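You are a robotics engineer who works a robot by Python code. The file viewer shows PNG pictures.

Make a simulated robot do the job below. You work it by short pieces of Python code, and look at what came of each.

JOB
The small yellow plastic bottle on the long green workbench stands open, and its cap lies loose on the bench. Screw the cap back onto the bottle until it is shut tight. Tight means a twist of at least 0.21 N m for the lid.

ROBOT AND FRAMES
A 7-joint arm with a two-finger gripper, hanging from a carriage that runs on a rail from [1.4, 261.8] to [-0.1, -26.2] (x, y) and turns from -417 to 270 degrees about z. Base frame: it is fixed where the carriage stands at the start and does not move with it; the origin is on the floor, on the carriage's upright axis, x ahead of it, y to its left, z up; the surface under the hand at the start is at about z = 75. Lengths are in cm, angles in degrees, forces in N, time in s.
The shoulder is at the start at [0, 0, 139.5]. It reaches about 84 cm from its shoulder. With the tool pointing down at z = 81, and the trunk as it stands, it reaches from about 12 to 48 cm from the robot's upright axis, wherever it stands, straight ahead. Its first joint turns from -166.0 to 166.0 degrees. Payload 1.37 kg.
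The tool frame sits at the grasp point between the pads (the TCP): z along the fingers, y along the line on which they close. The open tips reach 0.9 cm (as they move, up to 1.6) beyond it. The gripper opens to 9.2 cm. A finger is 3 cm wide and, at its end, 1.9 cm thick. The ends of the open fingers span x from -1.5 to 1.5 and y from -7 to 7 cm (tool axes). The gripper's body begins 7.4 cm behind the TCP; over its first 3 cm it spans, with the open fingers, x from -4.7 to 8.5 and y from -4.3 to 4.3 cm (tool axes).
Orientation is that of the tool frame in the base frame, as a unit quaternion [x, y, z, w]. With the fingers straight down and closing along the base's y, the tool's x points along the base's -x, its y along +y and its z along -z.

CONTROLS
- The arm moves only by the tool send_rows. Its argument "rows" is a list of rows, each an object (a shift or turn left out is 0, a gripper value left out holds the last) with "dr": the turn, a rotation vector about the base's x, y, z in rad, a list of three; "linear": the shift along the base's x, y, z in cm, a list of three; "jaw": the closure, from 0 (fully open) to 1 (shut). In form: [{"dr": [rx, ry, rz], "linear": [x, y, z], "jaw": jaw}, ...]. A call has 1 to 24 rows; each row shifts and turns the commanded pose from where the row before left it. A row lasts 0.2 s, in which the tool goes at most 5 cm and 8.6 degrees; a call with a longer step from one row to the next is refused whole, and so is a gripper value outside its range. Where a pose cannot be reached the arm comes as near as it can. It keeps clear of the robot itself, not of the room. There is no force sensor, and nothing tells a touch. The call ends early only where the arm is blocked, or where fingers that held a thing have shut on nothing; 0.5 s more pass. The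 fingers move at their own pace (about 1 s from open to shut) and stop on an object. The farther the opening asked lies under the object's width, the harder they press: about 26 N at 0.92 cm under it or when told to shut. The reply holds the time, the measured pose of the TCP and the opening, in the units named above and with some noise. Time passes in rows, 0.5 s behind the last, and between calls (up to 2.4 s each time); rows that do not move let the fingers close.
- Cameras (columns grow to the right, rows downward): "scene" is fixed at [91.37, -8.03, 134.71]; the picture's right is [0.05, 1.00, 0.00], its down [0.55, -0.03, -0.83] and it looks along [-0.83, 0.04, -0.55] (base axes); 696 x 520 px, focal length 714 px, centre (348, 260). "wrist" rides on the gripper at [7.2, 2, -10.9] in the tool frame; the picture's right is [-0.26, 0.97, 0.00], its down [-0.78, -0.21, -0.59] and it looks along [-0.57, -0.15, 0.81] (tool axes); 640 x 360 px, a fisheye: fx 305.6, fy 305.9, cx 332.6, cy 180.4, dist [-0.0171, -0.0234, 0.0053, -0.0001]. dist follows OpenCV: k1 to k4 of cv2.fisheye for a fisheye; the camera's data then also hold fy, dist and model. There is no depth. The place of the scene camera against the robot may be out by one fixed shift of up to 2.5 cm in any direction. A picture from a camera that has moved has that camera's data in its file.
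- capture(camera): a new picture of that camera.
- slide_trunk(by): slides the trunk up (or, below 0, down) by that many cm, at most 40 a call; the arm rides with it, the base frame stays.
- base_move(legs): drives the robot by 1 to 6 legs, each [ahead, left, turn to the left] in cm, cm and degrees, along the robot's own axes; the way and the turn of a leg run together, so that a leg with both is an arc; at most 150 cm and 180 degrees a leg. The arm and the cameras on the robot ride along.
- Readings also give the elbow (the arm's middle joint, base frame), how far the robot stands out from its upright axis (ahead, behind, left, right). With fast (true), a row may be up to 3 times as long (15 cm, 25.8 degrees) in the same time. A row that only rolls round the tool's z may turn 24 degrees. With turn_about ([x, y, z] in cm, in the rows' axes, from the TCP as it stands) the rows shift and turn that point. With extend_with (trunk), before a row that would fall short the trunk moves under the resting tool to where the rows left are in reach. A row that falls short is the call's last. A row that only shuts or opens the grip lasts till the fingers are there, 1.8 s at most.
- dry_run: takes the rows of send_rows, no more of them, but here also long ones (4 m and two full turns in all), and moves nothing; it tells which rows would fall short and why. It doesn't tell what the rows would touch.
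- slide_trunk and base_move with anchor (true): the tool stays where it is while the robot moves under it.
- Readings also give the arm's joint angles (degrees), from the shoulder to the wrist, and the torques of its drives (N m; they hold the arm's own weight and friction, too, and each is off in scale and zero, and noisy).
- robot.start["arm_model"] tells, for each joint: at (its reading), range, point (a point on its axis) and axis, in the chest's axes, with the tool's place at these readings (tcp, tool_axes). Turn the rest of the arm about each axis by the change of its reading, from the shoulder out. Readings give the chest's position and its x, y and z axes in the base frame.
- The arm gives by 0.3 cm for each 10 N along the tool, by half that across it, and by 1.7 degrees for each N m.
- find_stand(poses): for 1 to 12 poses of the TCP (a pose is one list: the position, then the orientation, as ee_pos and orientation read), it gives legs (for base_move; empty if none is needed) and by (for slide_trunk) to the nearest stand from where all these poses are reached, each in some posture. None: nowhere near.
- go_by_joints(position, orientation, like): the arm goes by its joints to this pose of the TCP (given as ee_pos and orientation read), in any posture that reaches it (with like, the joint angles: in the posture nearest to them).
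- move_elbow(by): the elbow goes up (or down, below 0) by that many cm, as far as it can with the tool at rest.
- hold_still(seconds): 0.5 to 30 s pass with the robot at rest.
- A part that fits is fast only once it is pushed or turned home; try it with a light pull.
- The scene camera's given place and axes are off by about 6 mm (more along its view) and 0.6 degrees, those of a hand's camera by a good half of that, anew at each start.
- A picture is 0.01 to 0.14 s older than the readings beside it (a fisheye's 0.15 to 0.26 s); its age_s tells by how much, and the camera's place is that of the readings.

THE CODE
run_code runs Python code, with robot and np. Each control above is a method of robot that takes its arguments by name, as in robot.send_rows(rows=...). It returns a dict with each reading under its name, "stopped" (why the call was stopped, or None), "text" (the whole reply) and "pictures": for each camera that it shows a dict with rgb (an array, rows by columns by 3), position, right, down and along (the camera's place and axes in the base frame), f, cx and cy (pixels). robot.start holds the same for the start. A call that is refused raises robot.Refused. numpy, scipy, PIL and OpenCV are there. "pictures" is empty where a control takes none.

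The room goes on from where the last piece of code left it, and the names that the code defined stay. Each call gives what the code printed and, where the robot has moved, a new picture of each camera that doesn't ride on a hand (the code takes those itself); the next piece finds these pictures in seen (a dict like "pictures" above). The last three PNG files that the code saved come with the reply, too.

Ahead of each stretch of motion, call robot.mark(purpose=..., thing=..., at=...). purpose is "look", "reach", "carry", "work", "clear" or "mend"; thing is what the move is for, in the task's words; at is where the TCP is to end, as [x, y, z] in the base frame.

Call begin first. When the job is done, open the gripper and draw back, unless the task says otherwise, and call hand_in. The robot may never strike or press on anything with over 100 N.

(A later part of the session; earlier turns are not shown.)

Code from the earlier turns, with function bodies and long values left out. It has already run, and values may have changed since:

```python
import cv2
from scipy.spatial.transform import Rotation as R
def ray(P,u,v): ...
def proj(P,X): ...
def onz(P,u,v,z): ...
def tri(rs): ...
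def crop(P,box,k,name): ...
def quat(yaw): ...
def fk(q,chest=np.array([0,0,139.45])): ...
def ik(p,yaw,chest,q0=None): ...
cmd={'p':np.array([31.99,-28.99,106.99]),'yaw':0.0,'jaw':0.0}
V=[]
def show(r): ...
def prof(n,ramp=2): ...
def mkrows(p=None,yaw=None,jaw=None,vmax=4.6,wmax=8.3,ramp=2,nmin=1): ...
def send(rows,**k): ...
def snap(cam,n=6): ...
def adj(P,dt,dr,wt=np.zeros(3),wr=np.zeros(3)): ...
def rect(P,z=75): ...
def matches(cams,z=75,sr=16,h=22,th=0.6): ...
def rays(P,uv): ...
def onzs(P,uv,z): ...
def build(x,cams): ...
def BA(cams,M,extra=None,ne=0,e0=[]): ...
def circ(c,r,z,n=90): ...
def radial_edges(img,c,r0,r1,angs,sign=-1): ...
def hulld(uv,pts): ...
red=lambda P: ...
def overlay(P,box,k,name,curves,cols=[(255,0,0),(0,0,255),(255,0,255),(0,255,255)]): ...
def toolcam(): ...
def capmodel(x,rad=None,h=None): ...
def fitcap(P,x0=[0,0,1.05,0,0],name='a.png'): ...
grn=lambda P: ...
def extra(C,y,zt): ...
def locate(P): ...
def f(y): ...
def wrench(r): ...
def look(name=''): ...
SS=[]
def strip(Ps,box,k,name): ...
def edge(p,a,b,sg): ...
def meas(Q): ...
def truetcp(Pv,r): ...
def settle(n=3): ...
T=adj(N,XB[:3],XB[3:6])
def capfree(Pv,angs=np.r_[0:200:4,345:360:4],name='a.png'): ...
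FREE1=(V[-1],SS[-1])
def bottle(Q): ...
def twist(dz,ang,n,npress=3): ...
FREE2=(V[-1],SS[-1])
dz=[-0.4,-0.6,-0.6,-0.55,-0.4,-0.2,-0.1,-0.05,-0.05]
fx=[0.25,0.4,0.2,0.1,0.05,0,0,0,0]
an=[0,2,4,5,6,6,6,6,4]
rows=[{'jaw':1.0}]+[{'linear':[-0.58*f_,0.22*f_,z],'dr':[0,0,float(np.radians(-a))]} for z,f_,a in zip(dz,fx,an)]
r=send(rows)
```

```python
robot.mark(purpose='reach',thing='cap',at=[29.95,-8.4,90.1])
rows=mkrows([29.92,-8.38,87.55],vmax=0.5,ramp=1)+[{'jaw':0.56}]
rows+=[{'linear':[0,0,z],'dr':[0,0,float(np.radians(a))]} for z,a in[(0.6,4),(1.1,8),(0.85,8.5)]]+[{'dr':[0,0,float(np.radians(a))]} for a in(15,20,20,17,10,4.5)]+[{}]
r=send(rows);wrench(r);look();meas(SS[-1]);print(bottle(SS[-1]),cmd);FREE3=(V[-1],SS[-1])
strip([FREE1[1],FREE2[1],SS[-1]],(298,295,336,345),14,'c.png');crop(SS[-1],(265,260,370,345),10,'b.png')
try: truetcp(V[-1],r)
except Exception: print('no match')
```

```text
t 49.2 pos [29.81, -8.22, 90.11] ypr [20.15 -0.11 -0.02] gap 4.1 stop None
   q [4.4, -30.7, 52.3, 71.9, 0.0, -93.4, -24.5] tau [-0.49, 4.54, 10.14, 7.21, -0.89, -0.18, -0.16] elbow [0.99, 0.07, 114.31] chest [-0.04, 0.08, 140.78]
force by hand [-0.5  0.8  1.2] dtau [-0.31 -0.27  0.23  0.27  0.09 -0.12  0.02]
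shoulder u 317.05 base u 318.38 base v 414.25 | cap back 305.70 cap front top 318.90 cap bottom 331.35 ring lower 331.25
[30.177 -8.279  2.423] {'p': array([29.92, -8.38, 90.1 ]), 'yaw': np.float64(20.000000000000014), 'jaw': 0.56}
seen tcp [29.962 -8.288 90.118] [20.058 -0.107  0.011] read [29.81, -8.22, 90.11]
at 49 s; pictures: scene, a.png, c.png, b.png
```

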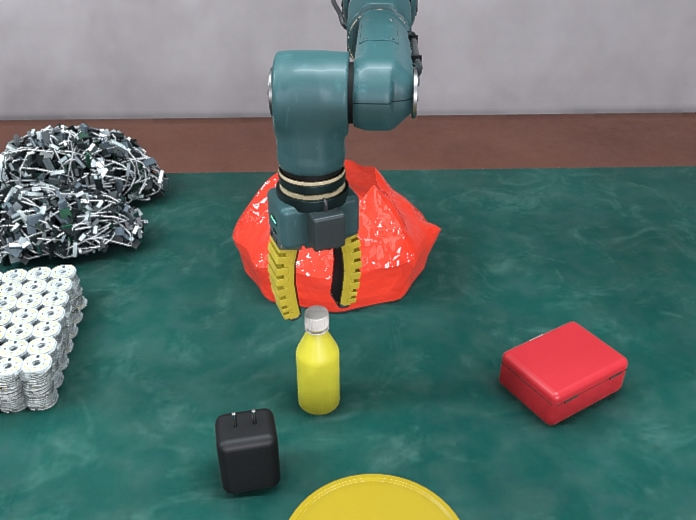

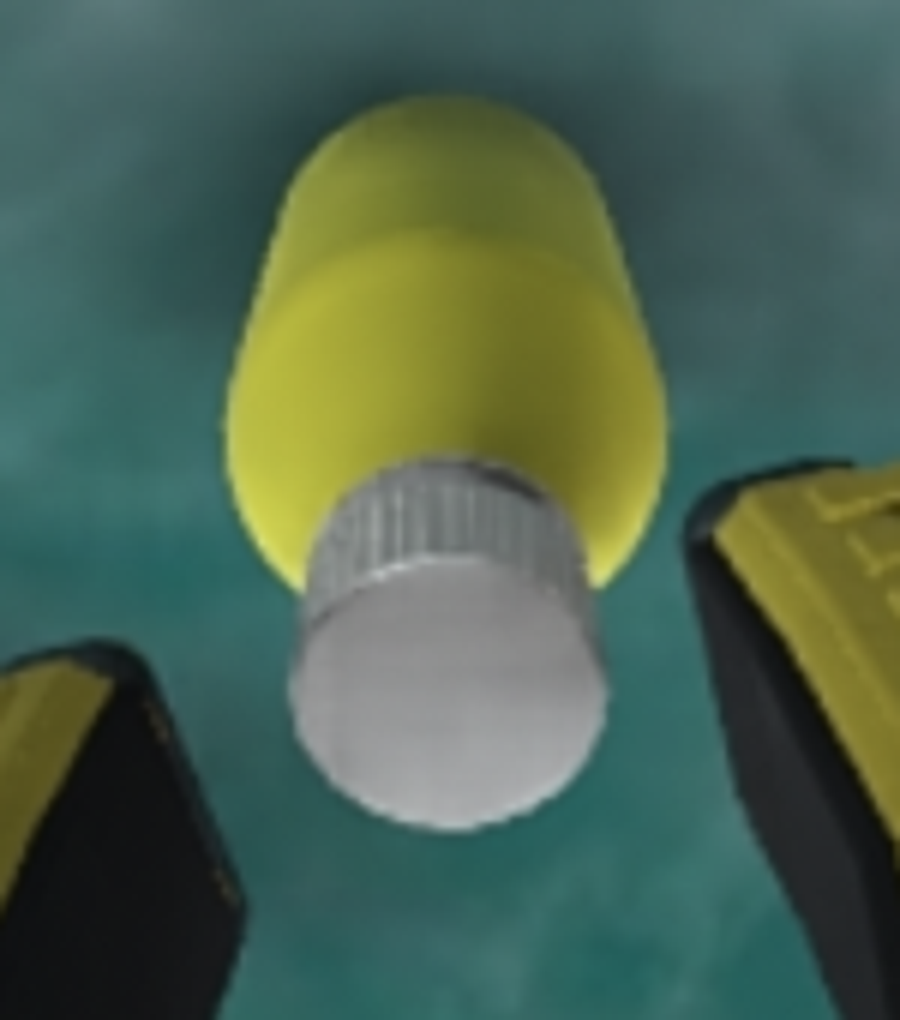

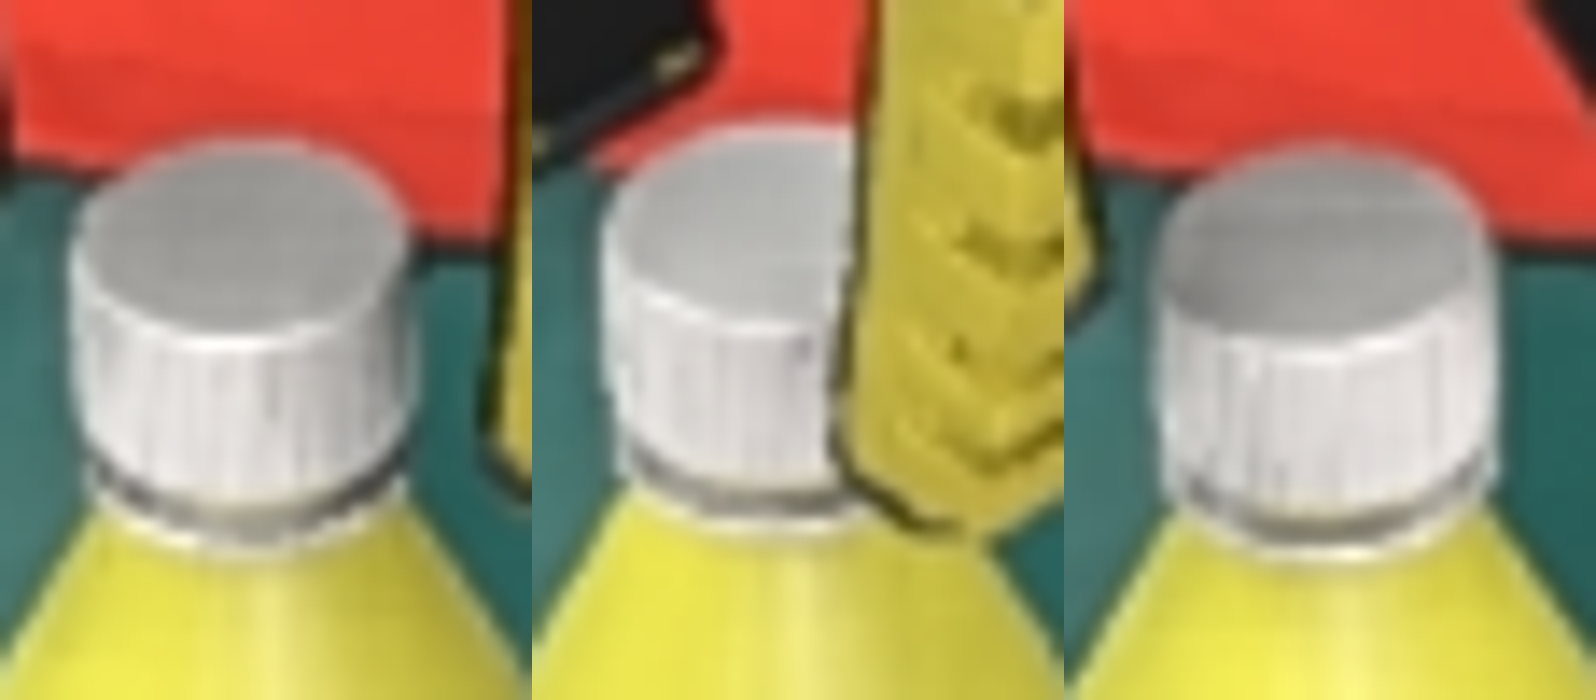

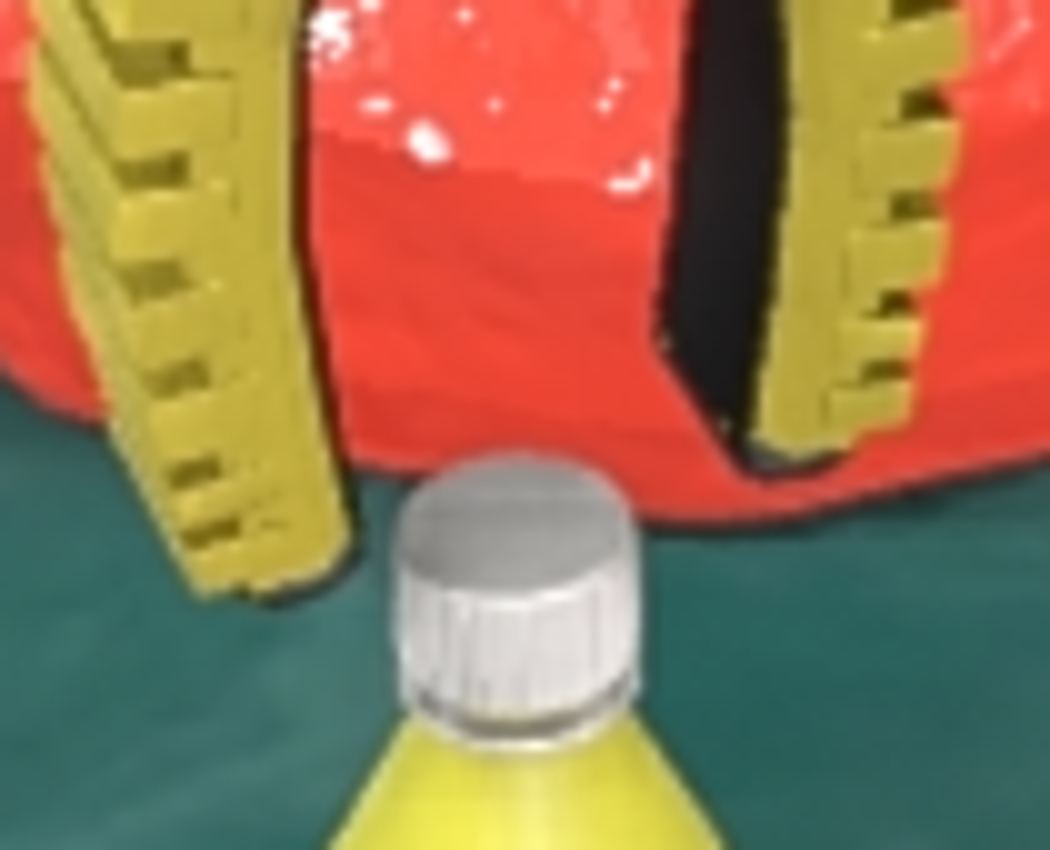

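```python
robot.mark(purpose='work',thing='cap',at=[30.1,-8.4,89.3])
rows=[{'linear':[0.2,-0.03,0],'jaw':0.7},{'jaw':1.0},{'linear':[0,0,-0.25]},{'linear':[0,0,-0.3]},{'linear':[-0.08,0.03,-0.3]},{'linear':[-0.12,0.05,-0.3]},{'linear':[-0.06,0.02,-0.15]}]
r=send(rows);wrench(r);look();meas(SS[-1]);print(bottle(SS[-1]),cmd)
crop(V[-1],(0,0,640,360),2,'w.png');crop(SS[-1],(260,230,375,425),5,'b.png')
```

```text
t 51.3 pos [30.05, -8.55, 89.29] ypr [20.15 -0.43 -0.19] gap 0.01 stop None
   q [4.5, -29.8, 51.2, 70.7, 0.0, -91.7, -24.5] tau [0.01, 1.0, 5.06, 3.73, -0.08, -0.17, -0.1] elbow [1.45, -0.07, 114.19] chest [-0.01, 0.07, 140.79]
force by hand [ -0.4   0.8 -11.2] dtau [ 0.19 -3.81 -4.85 -3.21  0.9  -0.11  0.08]
shoulder u 317.02 base u 318.38 base v 414.45 | cap back 290.65 cap front top 319.35 cap bottom 331.25 ring lower 331.25
[30.205 -8.279  2.418] {'p': array([29.86, -8.31, 88.8 ]), 'yaw': np.float64(20.000000000000014), 'jaw': 1.0}
at 51 s; pictures: scene, a.png, w.png, b.png
```

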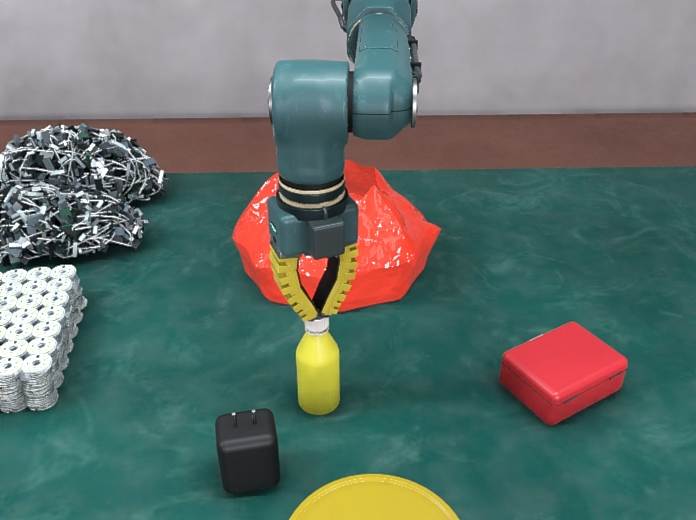

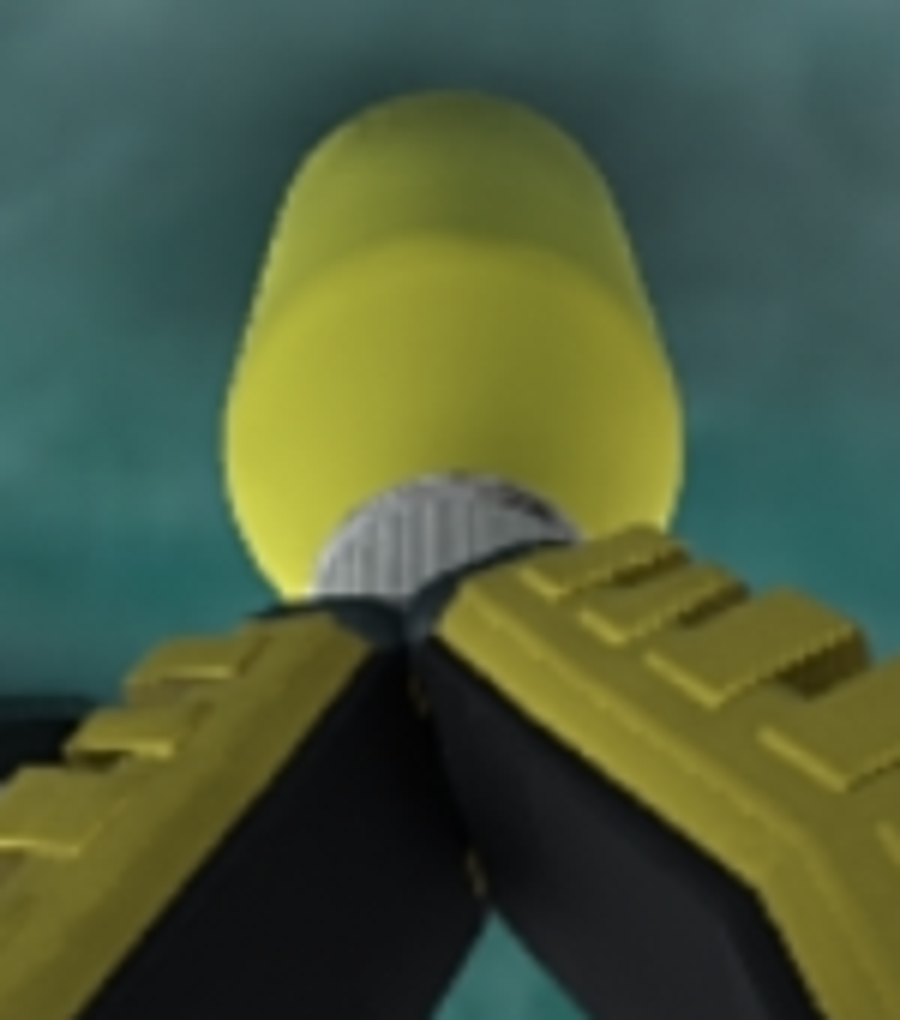

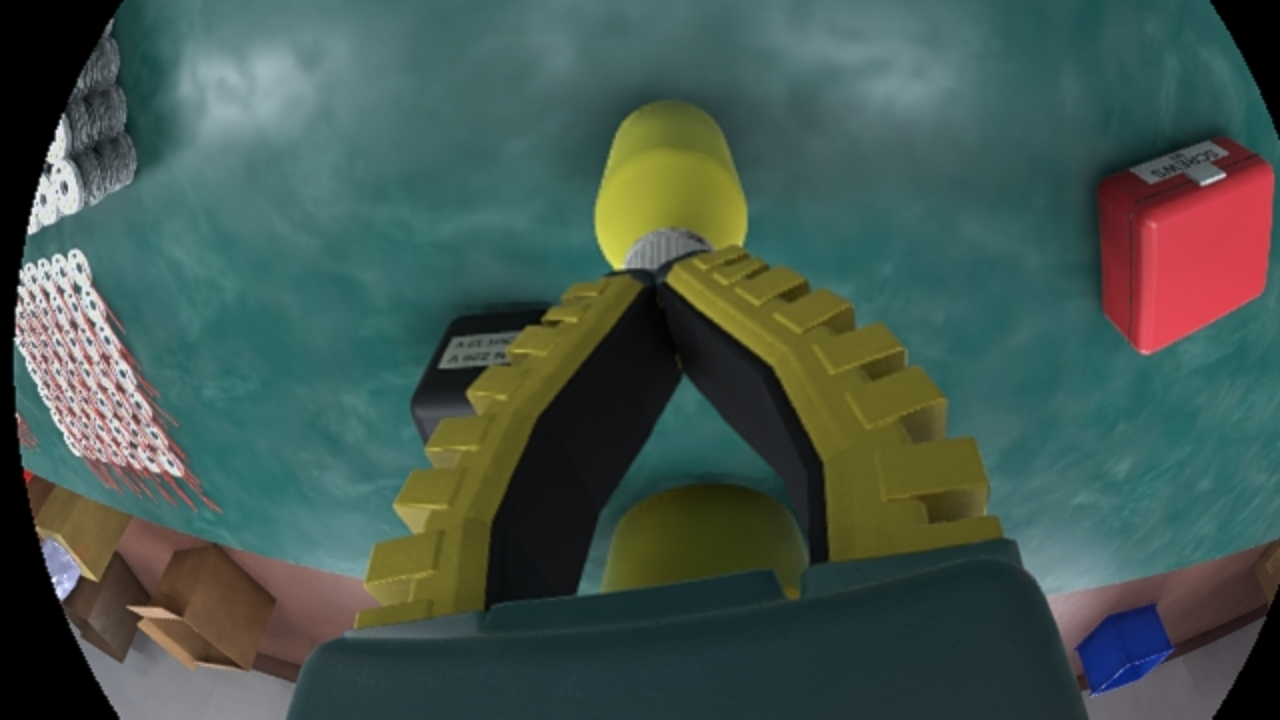

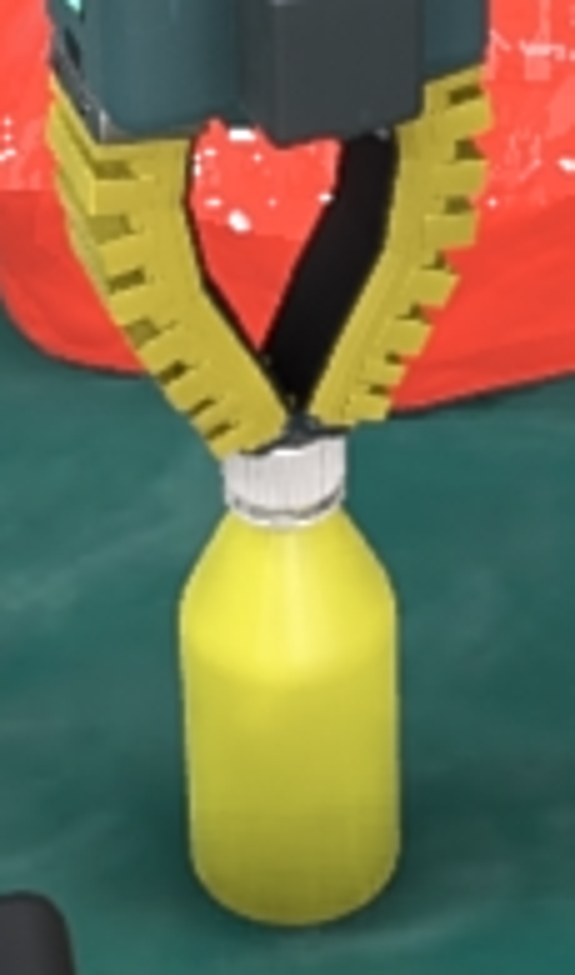

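```python
def ptw(dz,dxy,an):
    dz=np.array(dz,float);fr=dz/dz.sum() if dz.sum() else dz
    rows=[{'linear':[float(dxy[0]*f_),float(dxy[1]*f_),float(z)],'dr':[0,0,float(np.radians(-a))]} for z,f_,a in zip(dz,fr,an)]
    r=send(rows);wrench(r);print('lag',((R.from_quat(r['orientation'])*R.from_quat(quat(cmd['yaw'])).inv()).as_rotvec(degrees=True)),cmd)
    look();meas(SS[-1]);crop(V[-1],(0,0,640,360),2,'w.png');crop(SS[-1],(260,230,375,425),5,'b.png');print(bottle(SS[-1]));return r
robot.mark(purpose='work',thing='cap',at=[30.1,-8.4,88.9])
r=ptw([-0.4,-0.5,-0.35,-0.15,0,0,0],(-0.36,0.15),[0,2,4,5,5,5,4])
```

```text
t 53.4 pos [30.18, -8.22, 88.83] ypr [-4.81 -0.81 -0.2 ] gap 0.74 stop None
   q [4.1, -29.8, 50.5, 70.6, -0.2, -90.6, 0.7] tau [-1.06, -3.14, -0.96, -0.27, 0.94, 0.29, -0.02] elbow [1.12, -0.1, 113.75] chest [0.02, 0.06, 140.78]
force by hand [  1.7   1.2 -27.2] dtau [ -0.88  -7.95 -10.87  -7.21   1.92   0.35   0.16]
lag [-0.264 -0.791  0.185] {'p': array([29.5 , -8.16, 87.4 ]), 'yaw': np.float64(-4.999999999999986), 'jaw': 1.0}
shoulder u 318.02 base u 318.95 base v 414.70 | cap back 298.40 cap front top 320.35 cap bottom 332.20 ring lower 335.85
[30.295 -8.216  2.4  ]
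at 53 s; pictures: scene, a.png, w.png, b.png
```

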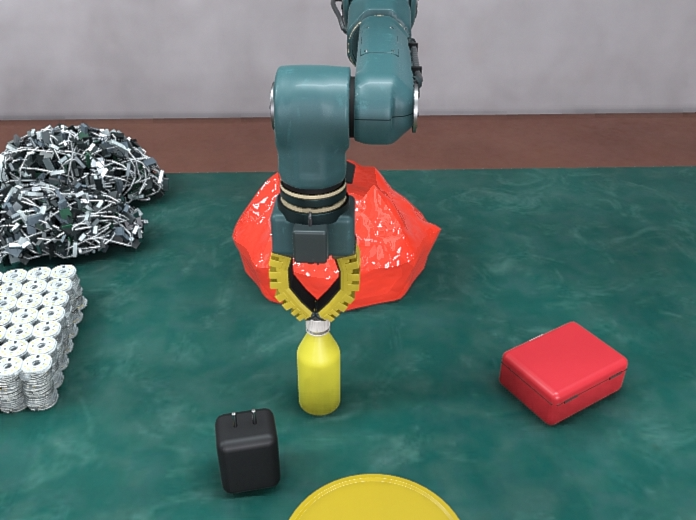

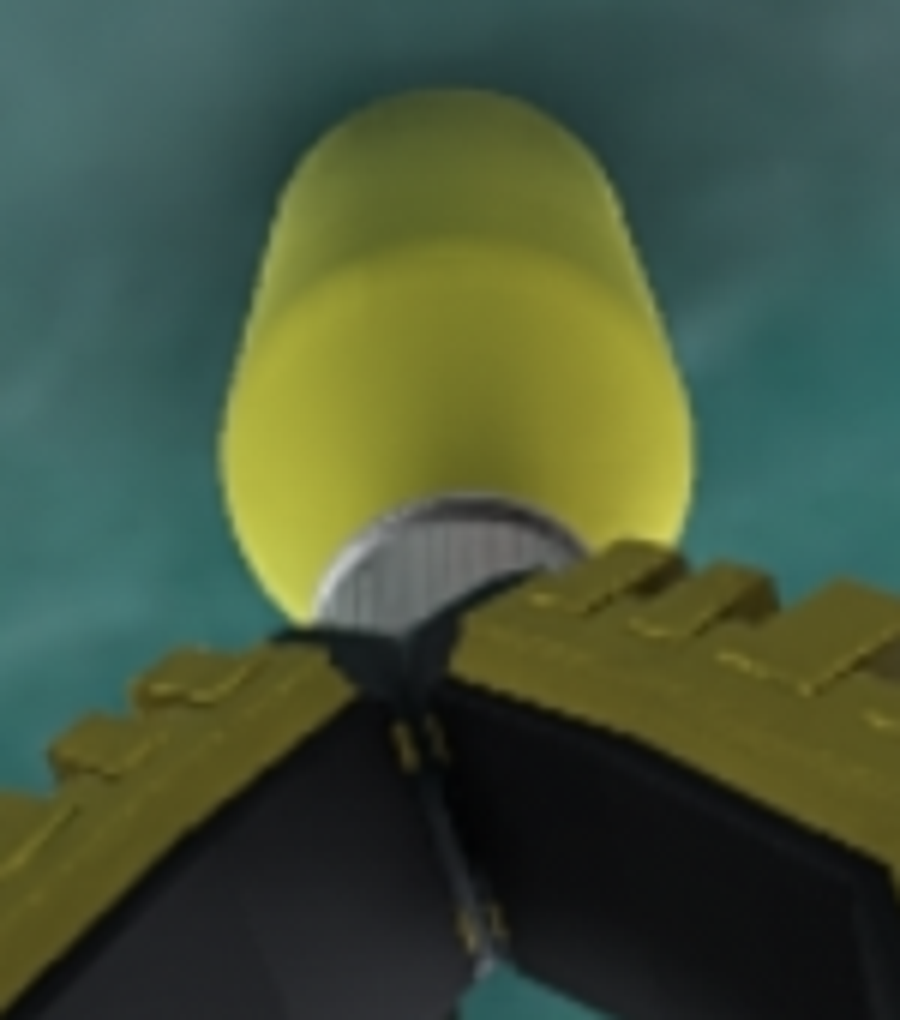

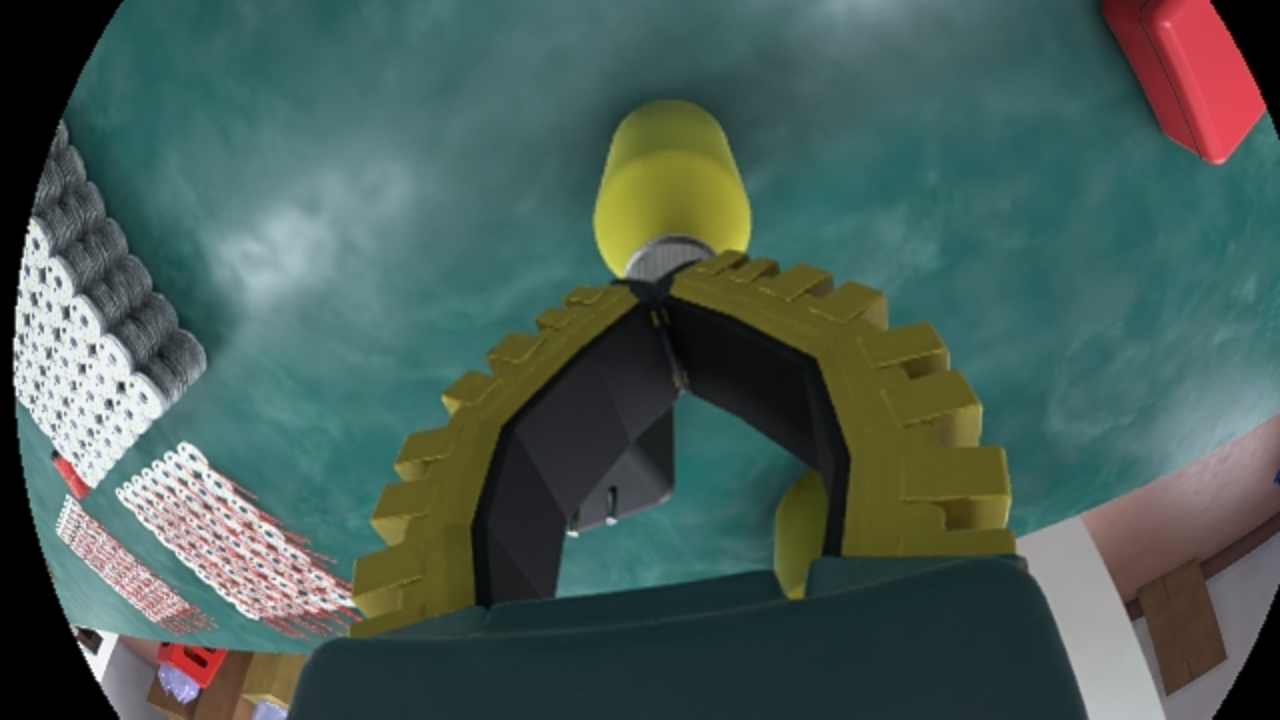

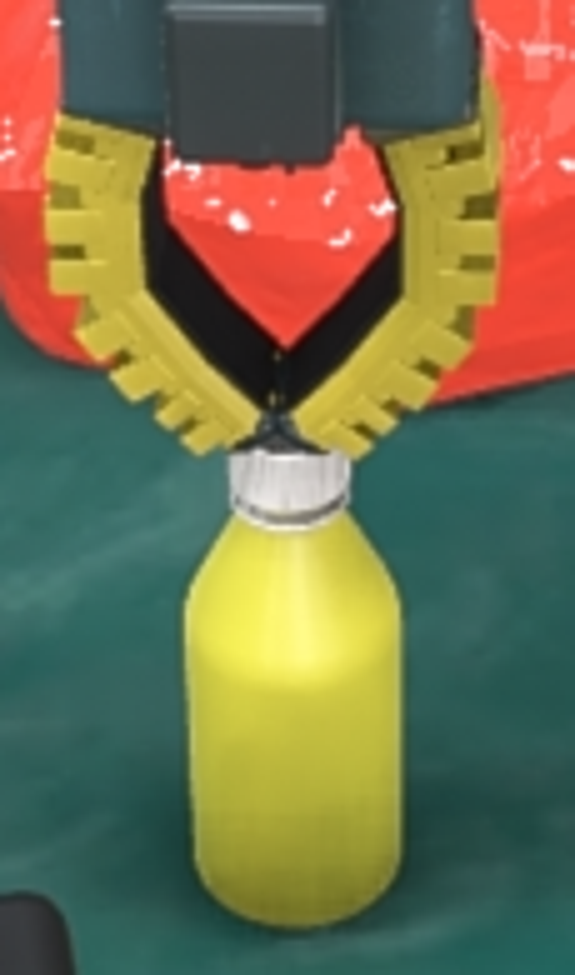

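```python
r=ptw([-0.35,-0.45,-0.35,-0.15,0,0,0],(-0.42,0.02),[1,3,4,5,5,5,5])
def ribs(Pv,r,dz=0):
    zc=r['ee_pos'][2]-87.33
    a=np.radians(np.arange(-50,80,0.25));zs=np.arange(zc-0.8,zc+1.3,0.01)
    X=np.stack([np.broadcast_to(1.28*np.cos(a)-0.08,(len(zs),len(a))),np.broadcast_to(1.28*np.sin(a)+0.02,(len(zs),len(a))),np.broadcast_to(zs[:,None],(len(zs),len(a)))],-1)
    uv=proj(T,X.reshape(-1,3)).reshape(len(zs),len(a),2).astype(np.float32)
    g=cv2.remap(Pv['rgb'].astype(np.float32).mean(2),uv[...,0],uv[...,1],cv2.INTER_CUBIC)
    return np.clip(128+8*(g-cv2.GaussianBlur(g,(0,0),sigmaX=20,sigmaY=.1)),0,255).astype(np.uint8)
strip(V[-3:],(305,108,365,145),10,'a.png')
```

```text
t 54.6 pos [30.22, -8.37, 89.37] ypr [-12.51  -1.4   -0.19] gap 0.16 stop stopped in row 5: the arm was blocked; the commanded pose is now the measured one
   q [4.1, -30.1, 50.8, 71.4, -0.3, -90.8, 8.6] tau [-0.8, 1.83, 4.46, 3.4, -0.12, 0.42, 0.0] elbow [1.12, -0.1, 113.75] chest [-0.04, -0.1, 140.78]
force by hand [  2.3  -0.  -14.5] dtau [-0.62 -2.98 -5.45 -3.54  0.86  0.48  0.18]
lag [-0.724 -1.227 20.483] {'p': array([29.08, -8.14, 86.1 ]), 'yaw': np.float64(-32.999999999999986), 'jaw': 1.0}
shoulder u 317.53 base u 318.80 base v 414.55 | cap back 296.65 cap front top 321.00 cap bottom 332.50 ring lower 332.50
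[30.304 -8.215  2.402]
at 55 s; pictures: scene, w.png, b.png, a.png
```

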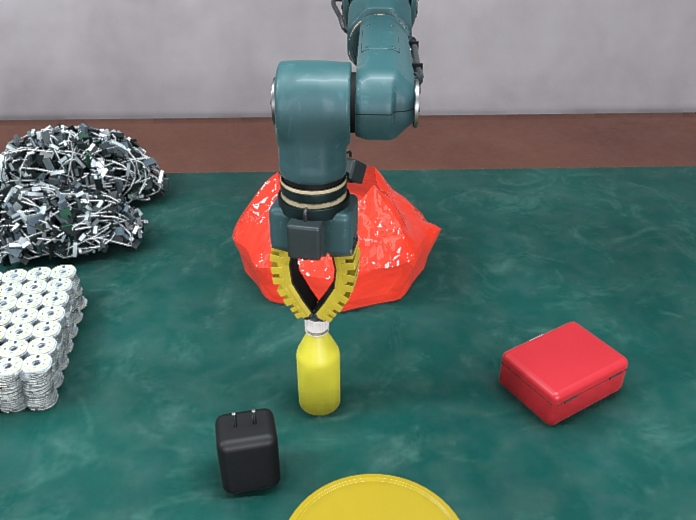

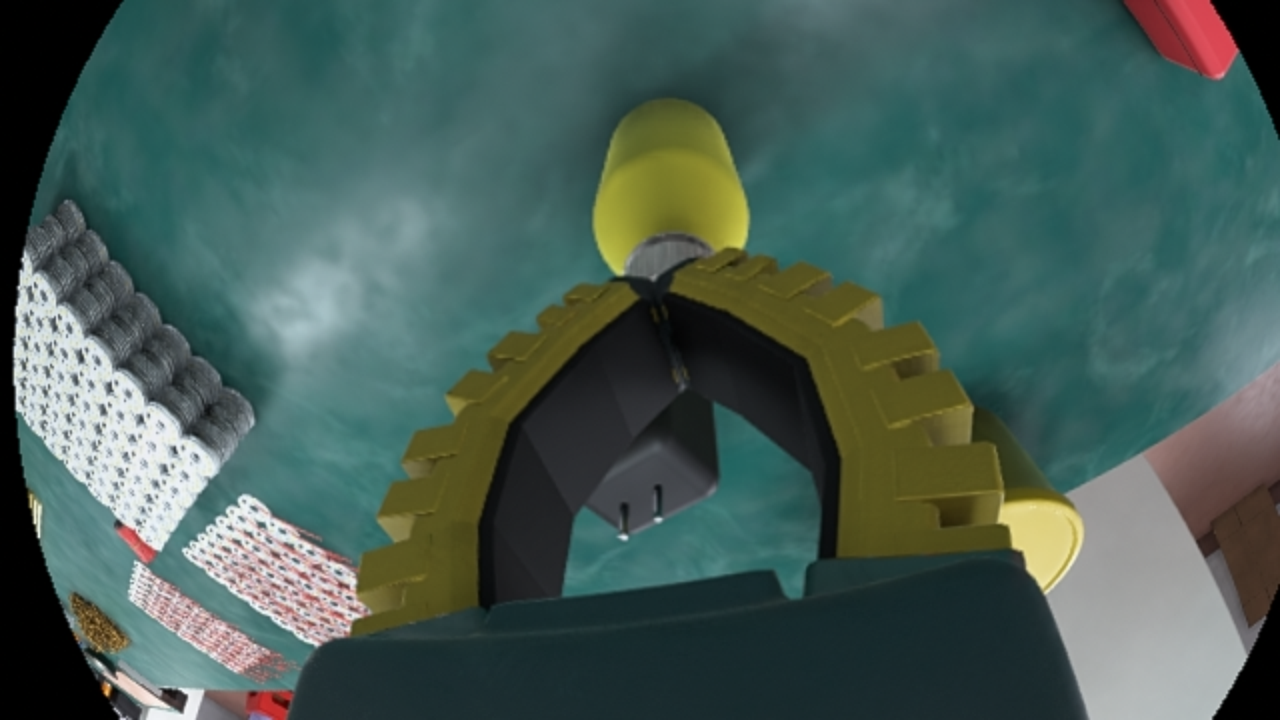

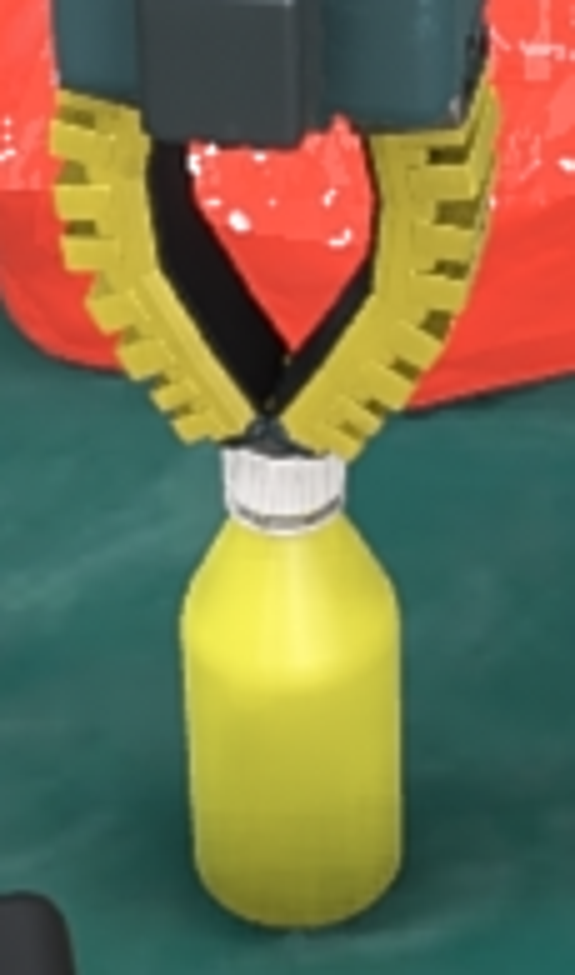

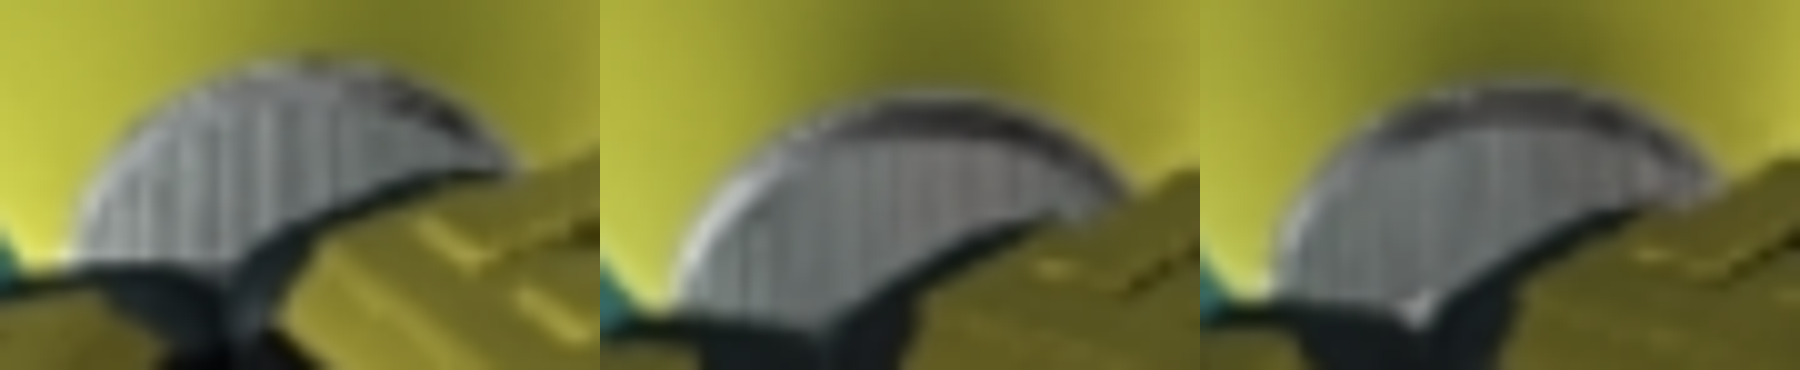

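```python
cmd.update(p=np.array([30.05,-8.25,88.68]),yaw=-12.6)
robot.mark(purpose='mend',thing='cap',at=[30.15,-8.3,90.0])
rows=[{'linear':[0,0,0.35]},{'linear':[0.05,0,0.55],'dr':np.radians([0.2,0.5,0]).tolist()},{'linear':[0.05,-0.05,0.45],'dr':np.radians([0.2,0.5,0]).tolist()},{},{'jaw':0.815}]
r=send(rows);wrench(r);look();meas(SS[-1]);print(bottle(SS[-1]),cmd)
print('off',((R.from_quat(r['orientation'])*R.from_quat(quat(cmd['yaw'])).inv()).as_rotvec(degrees=True)))
crop(SS[-1],(275,260,360,345),11,'b.png')
try: truetcp(V[-1],r)
except Exception: print('no match')
```

```text
t 56.0 pos [30.16, -8.3, 89.98] ypr [-12.74   0.09  -0.24] gap 1.78 stop None
   q [4.2, -29.6, 51.6, 71.2, -0.3, -93.2, 8.6] tau [-0.27, 4.66, 9.35, 6.8, -0.92, -0.12, -0.07] elbow [1.48, -0.13, 114.11] chest [0.0, -0.09, 140.79]
force by hand [-0.2  0.2 -0.5] dtau [-0.09 -0.15 -0.56 -0.14  0.06 -0.06  0.11]
shoulder u 317.90 base u 318.93 base v 414.70 | cap back 305.95 cap front top 319.40 cap bottom 331.55 ring lower 331.50
[30.296 -8.214  2.406] {'p': array([30.15, -8.3 , 90.03]), 'yaw': np.float64(-12.6), 'jaw': 0.815}
off [-0.215  0.139 -0.144]
seen tcp [30.244 -8.295 89.977] [-12.663  -0.065  -0.248] read [30.16, -8.3, 89.98]
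at 56 s; pictures: scene, a.png, b.png
```

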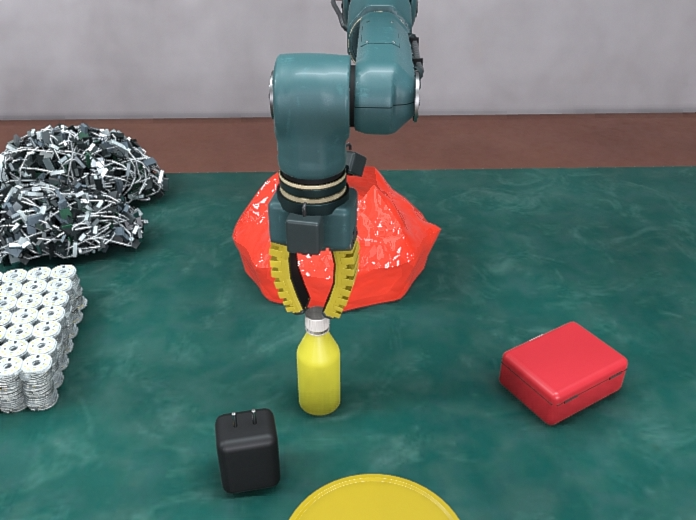

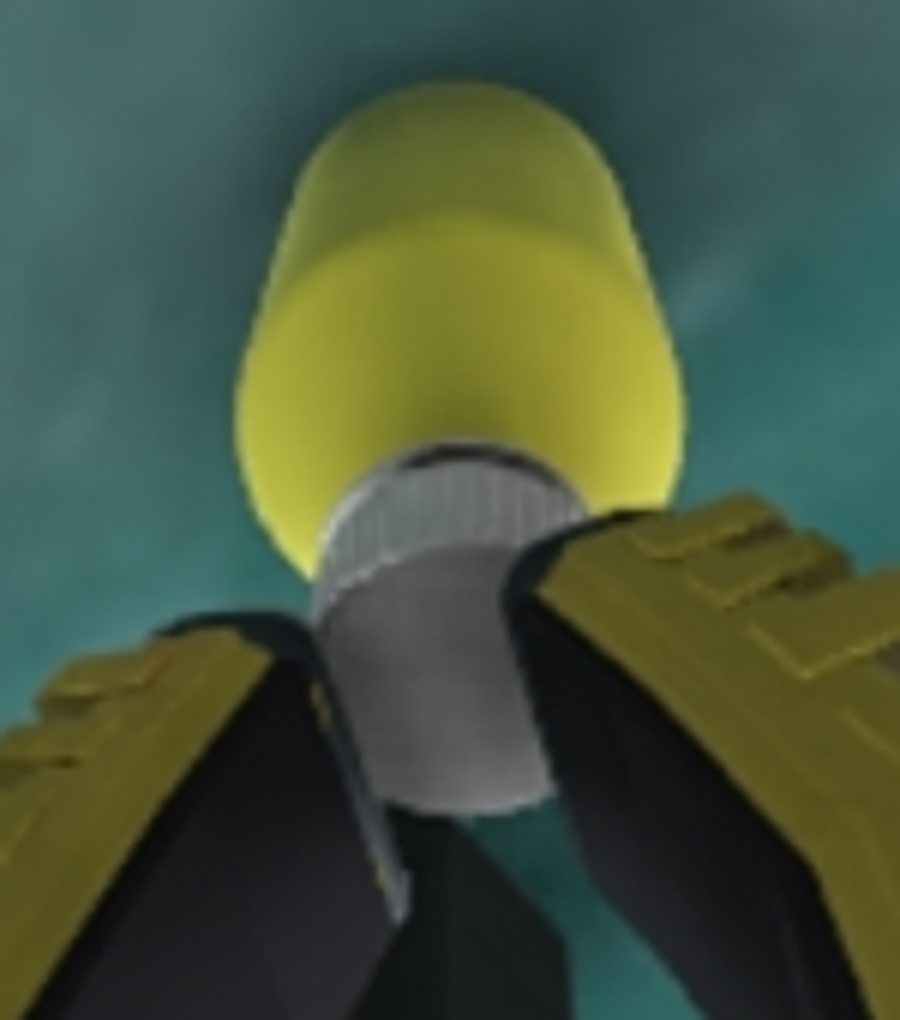

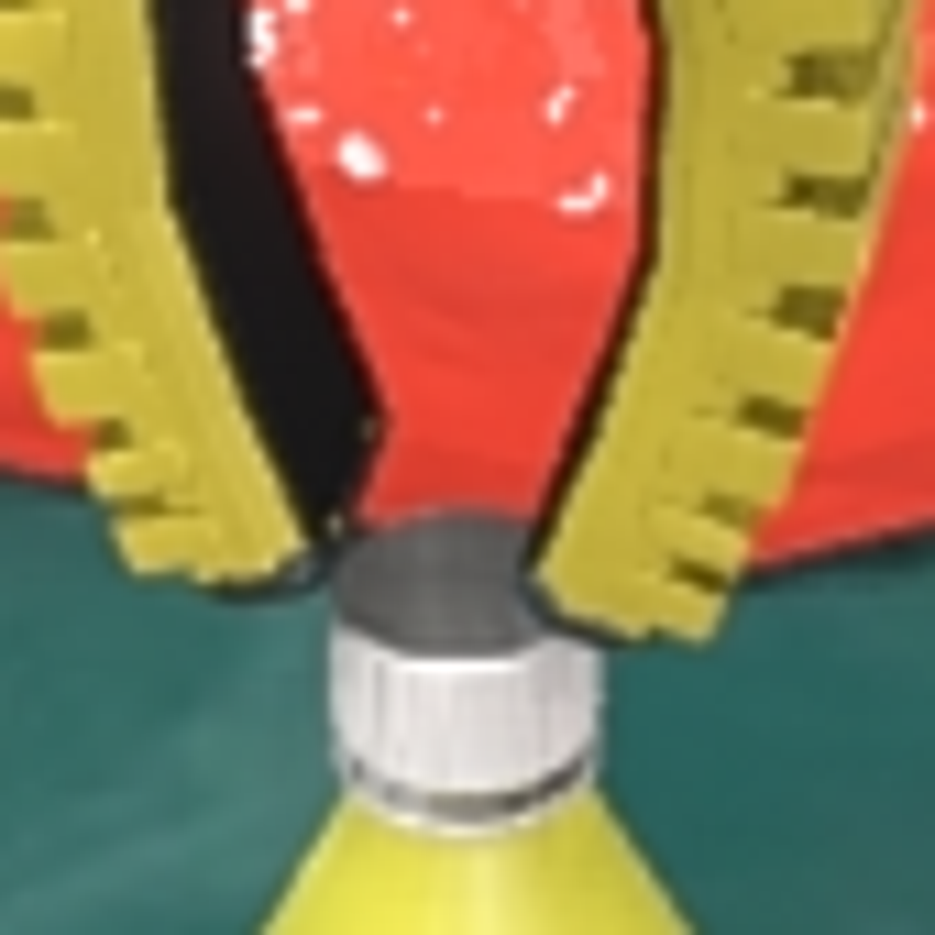

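```python
robot.mark(purpose='work',thing='cap',at=[30.2,-8.2,89.2])
rows=[{'linear':[0.07,0.1,-0.2],'dr':np.radians([0.2,0,0]).tolist()},{'linear':[0,0,-0.3]},{'linear':[-0.12,0.03,-0.35]},{'linear':[-0.16,0.04,-0.4]},{'linear':[-0.12,0.03,-0.3]}]
r=send(rows);wrench(r);look();meas(SS[-1]);print(bottle(SS[-1]),cmd)
crop(SS[-1],(275,260,360,345),11,'b.png')
```

```text
t 57.3 pos [30.2, -8.26, 89.22] ypr [-12.75  -0.78   0.2 ] gap 2.17 stop None
   q [4.1, -29.6, 50.7, 70.9, 0.1, -91.3, 8.6] tau [0.37, -0.65, 2.83, 2.45, 0.15, -0.05, -0.11] elbow [1.34, -0.11, 113.93] chest [0.04, -0.1, 140.81]
force by hand [  0.1   0.2 -16.6] dtau [ 0.55 -5.46 -7.08 -4.49  1.13  0.01  0.07]
shoulder u 317.93 base u 318.95 base v 415.15 | cap back 306.75 cap front top 320.65 cap bottom 332.50 ring lower 332.50
[30.345 -8.211  2.402] {'p': array([29.82, -8.1 , 88.48]), 'yaw': np.float64(-12.6), 'jaw': 0.815}
at 57 s; pictures: scene, a.png, b.png
```

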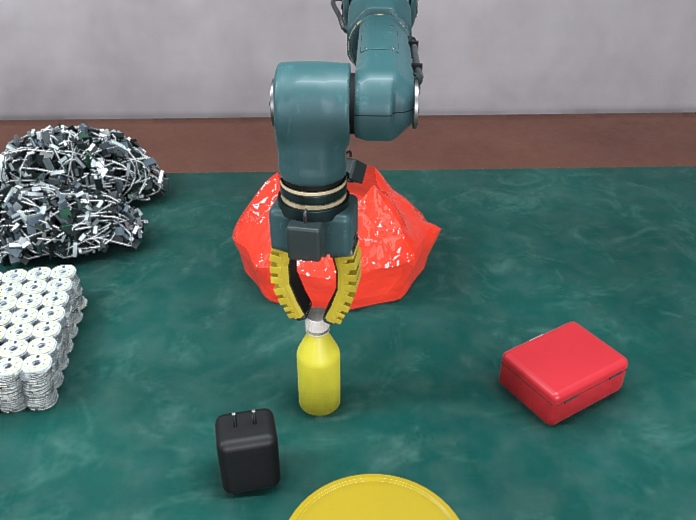

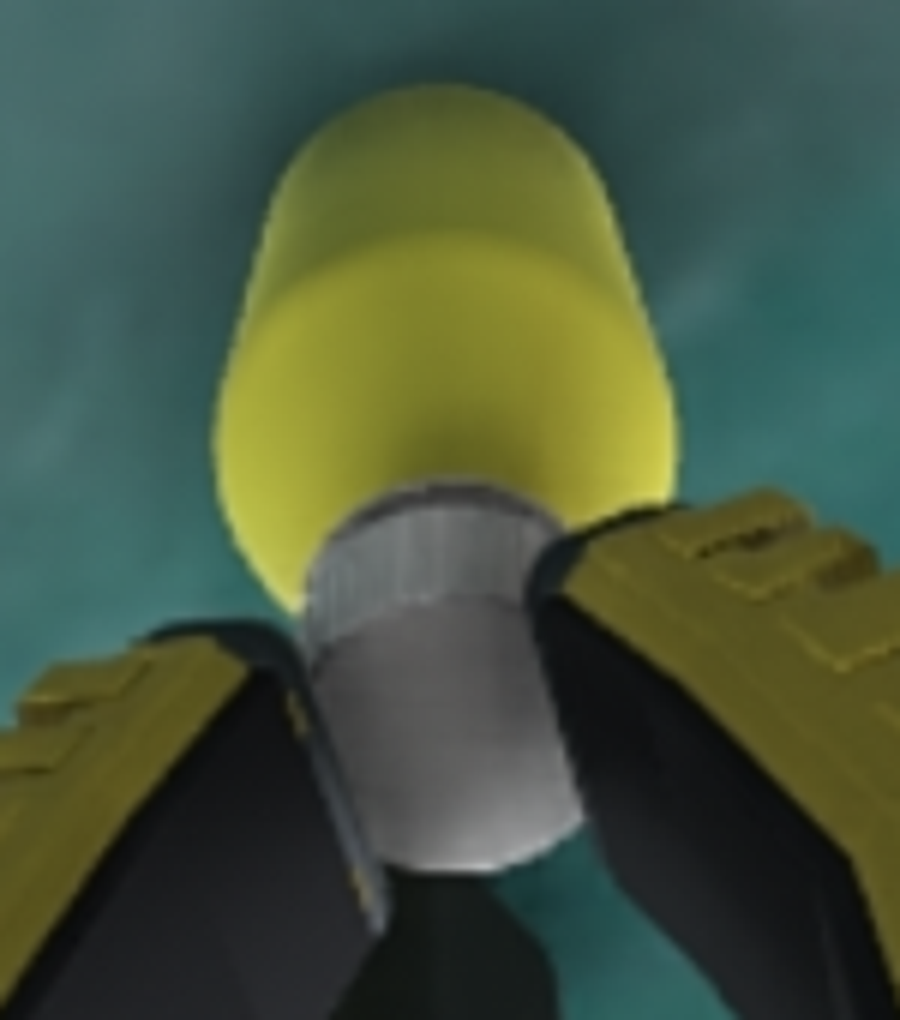

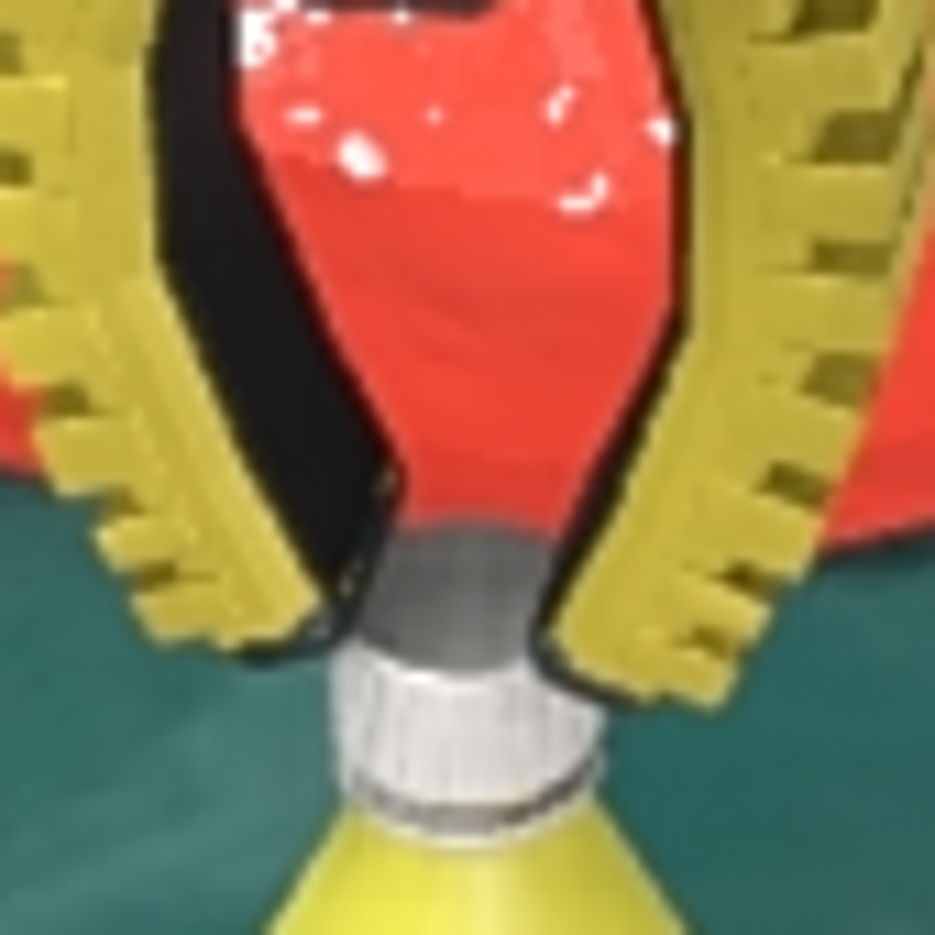

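```python
robot.mark(purpose='work',thing='cap',at=[30.2,-8.25,88.65])
r=ptw([-0.4,-0.5,-0.4,-0.2,0,0,0],(-0.5,0.07),[0,2,4,5,6,6,5])
crop(SS[-1],(275,260,360,345),11,'a.png')
```

```text
t 59.1 pos [30.5, -8.18, 88.7] ypr [-40.04  -1.67   1.1 ] gap 3.09 stop None
   q [4.1, -30.0, 50.0, 71.2, -0.1, -89.3, 36.0] tau [0.29, -5.61, -4.7, -3.78, 1.12, -1.03, 0.12] elbow [0.46, -0.17, 113.64] chest [0.09, -0.07, 140.88]
force by hand [ -2.8   0.3 -33.4] dtau [  0.47 -10.42 -14.61 -10.72   2.1   -0.97   0.3 ]
lag [-0.246 -1.987  0.575] {'p': array([29.32, -8.03, 86.98]), 'yaw': np.float64(-40.6), 'jaw': 0.815}
shoulder u 318.00 base u 319.50 base v 417.60 | cap back 299.70 cap front top 307.40 cap bottom 333.00 ring lower 334.10
[30.741 -8.116  2.413]
at 59 s; pictures: scene, w.png, b.png, a.png
```

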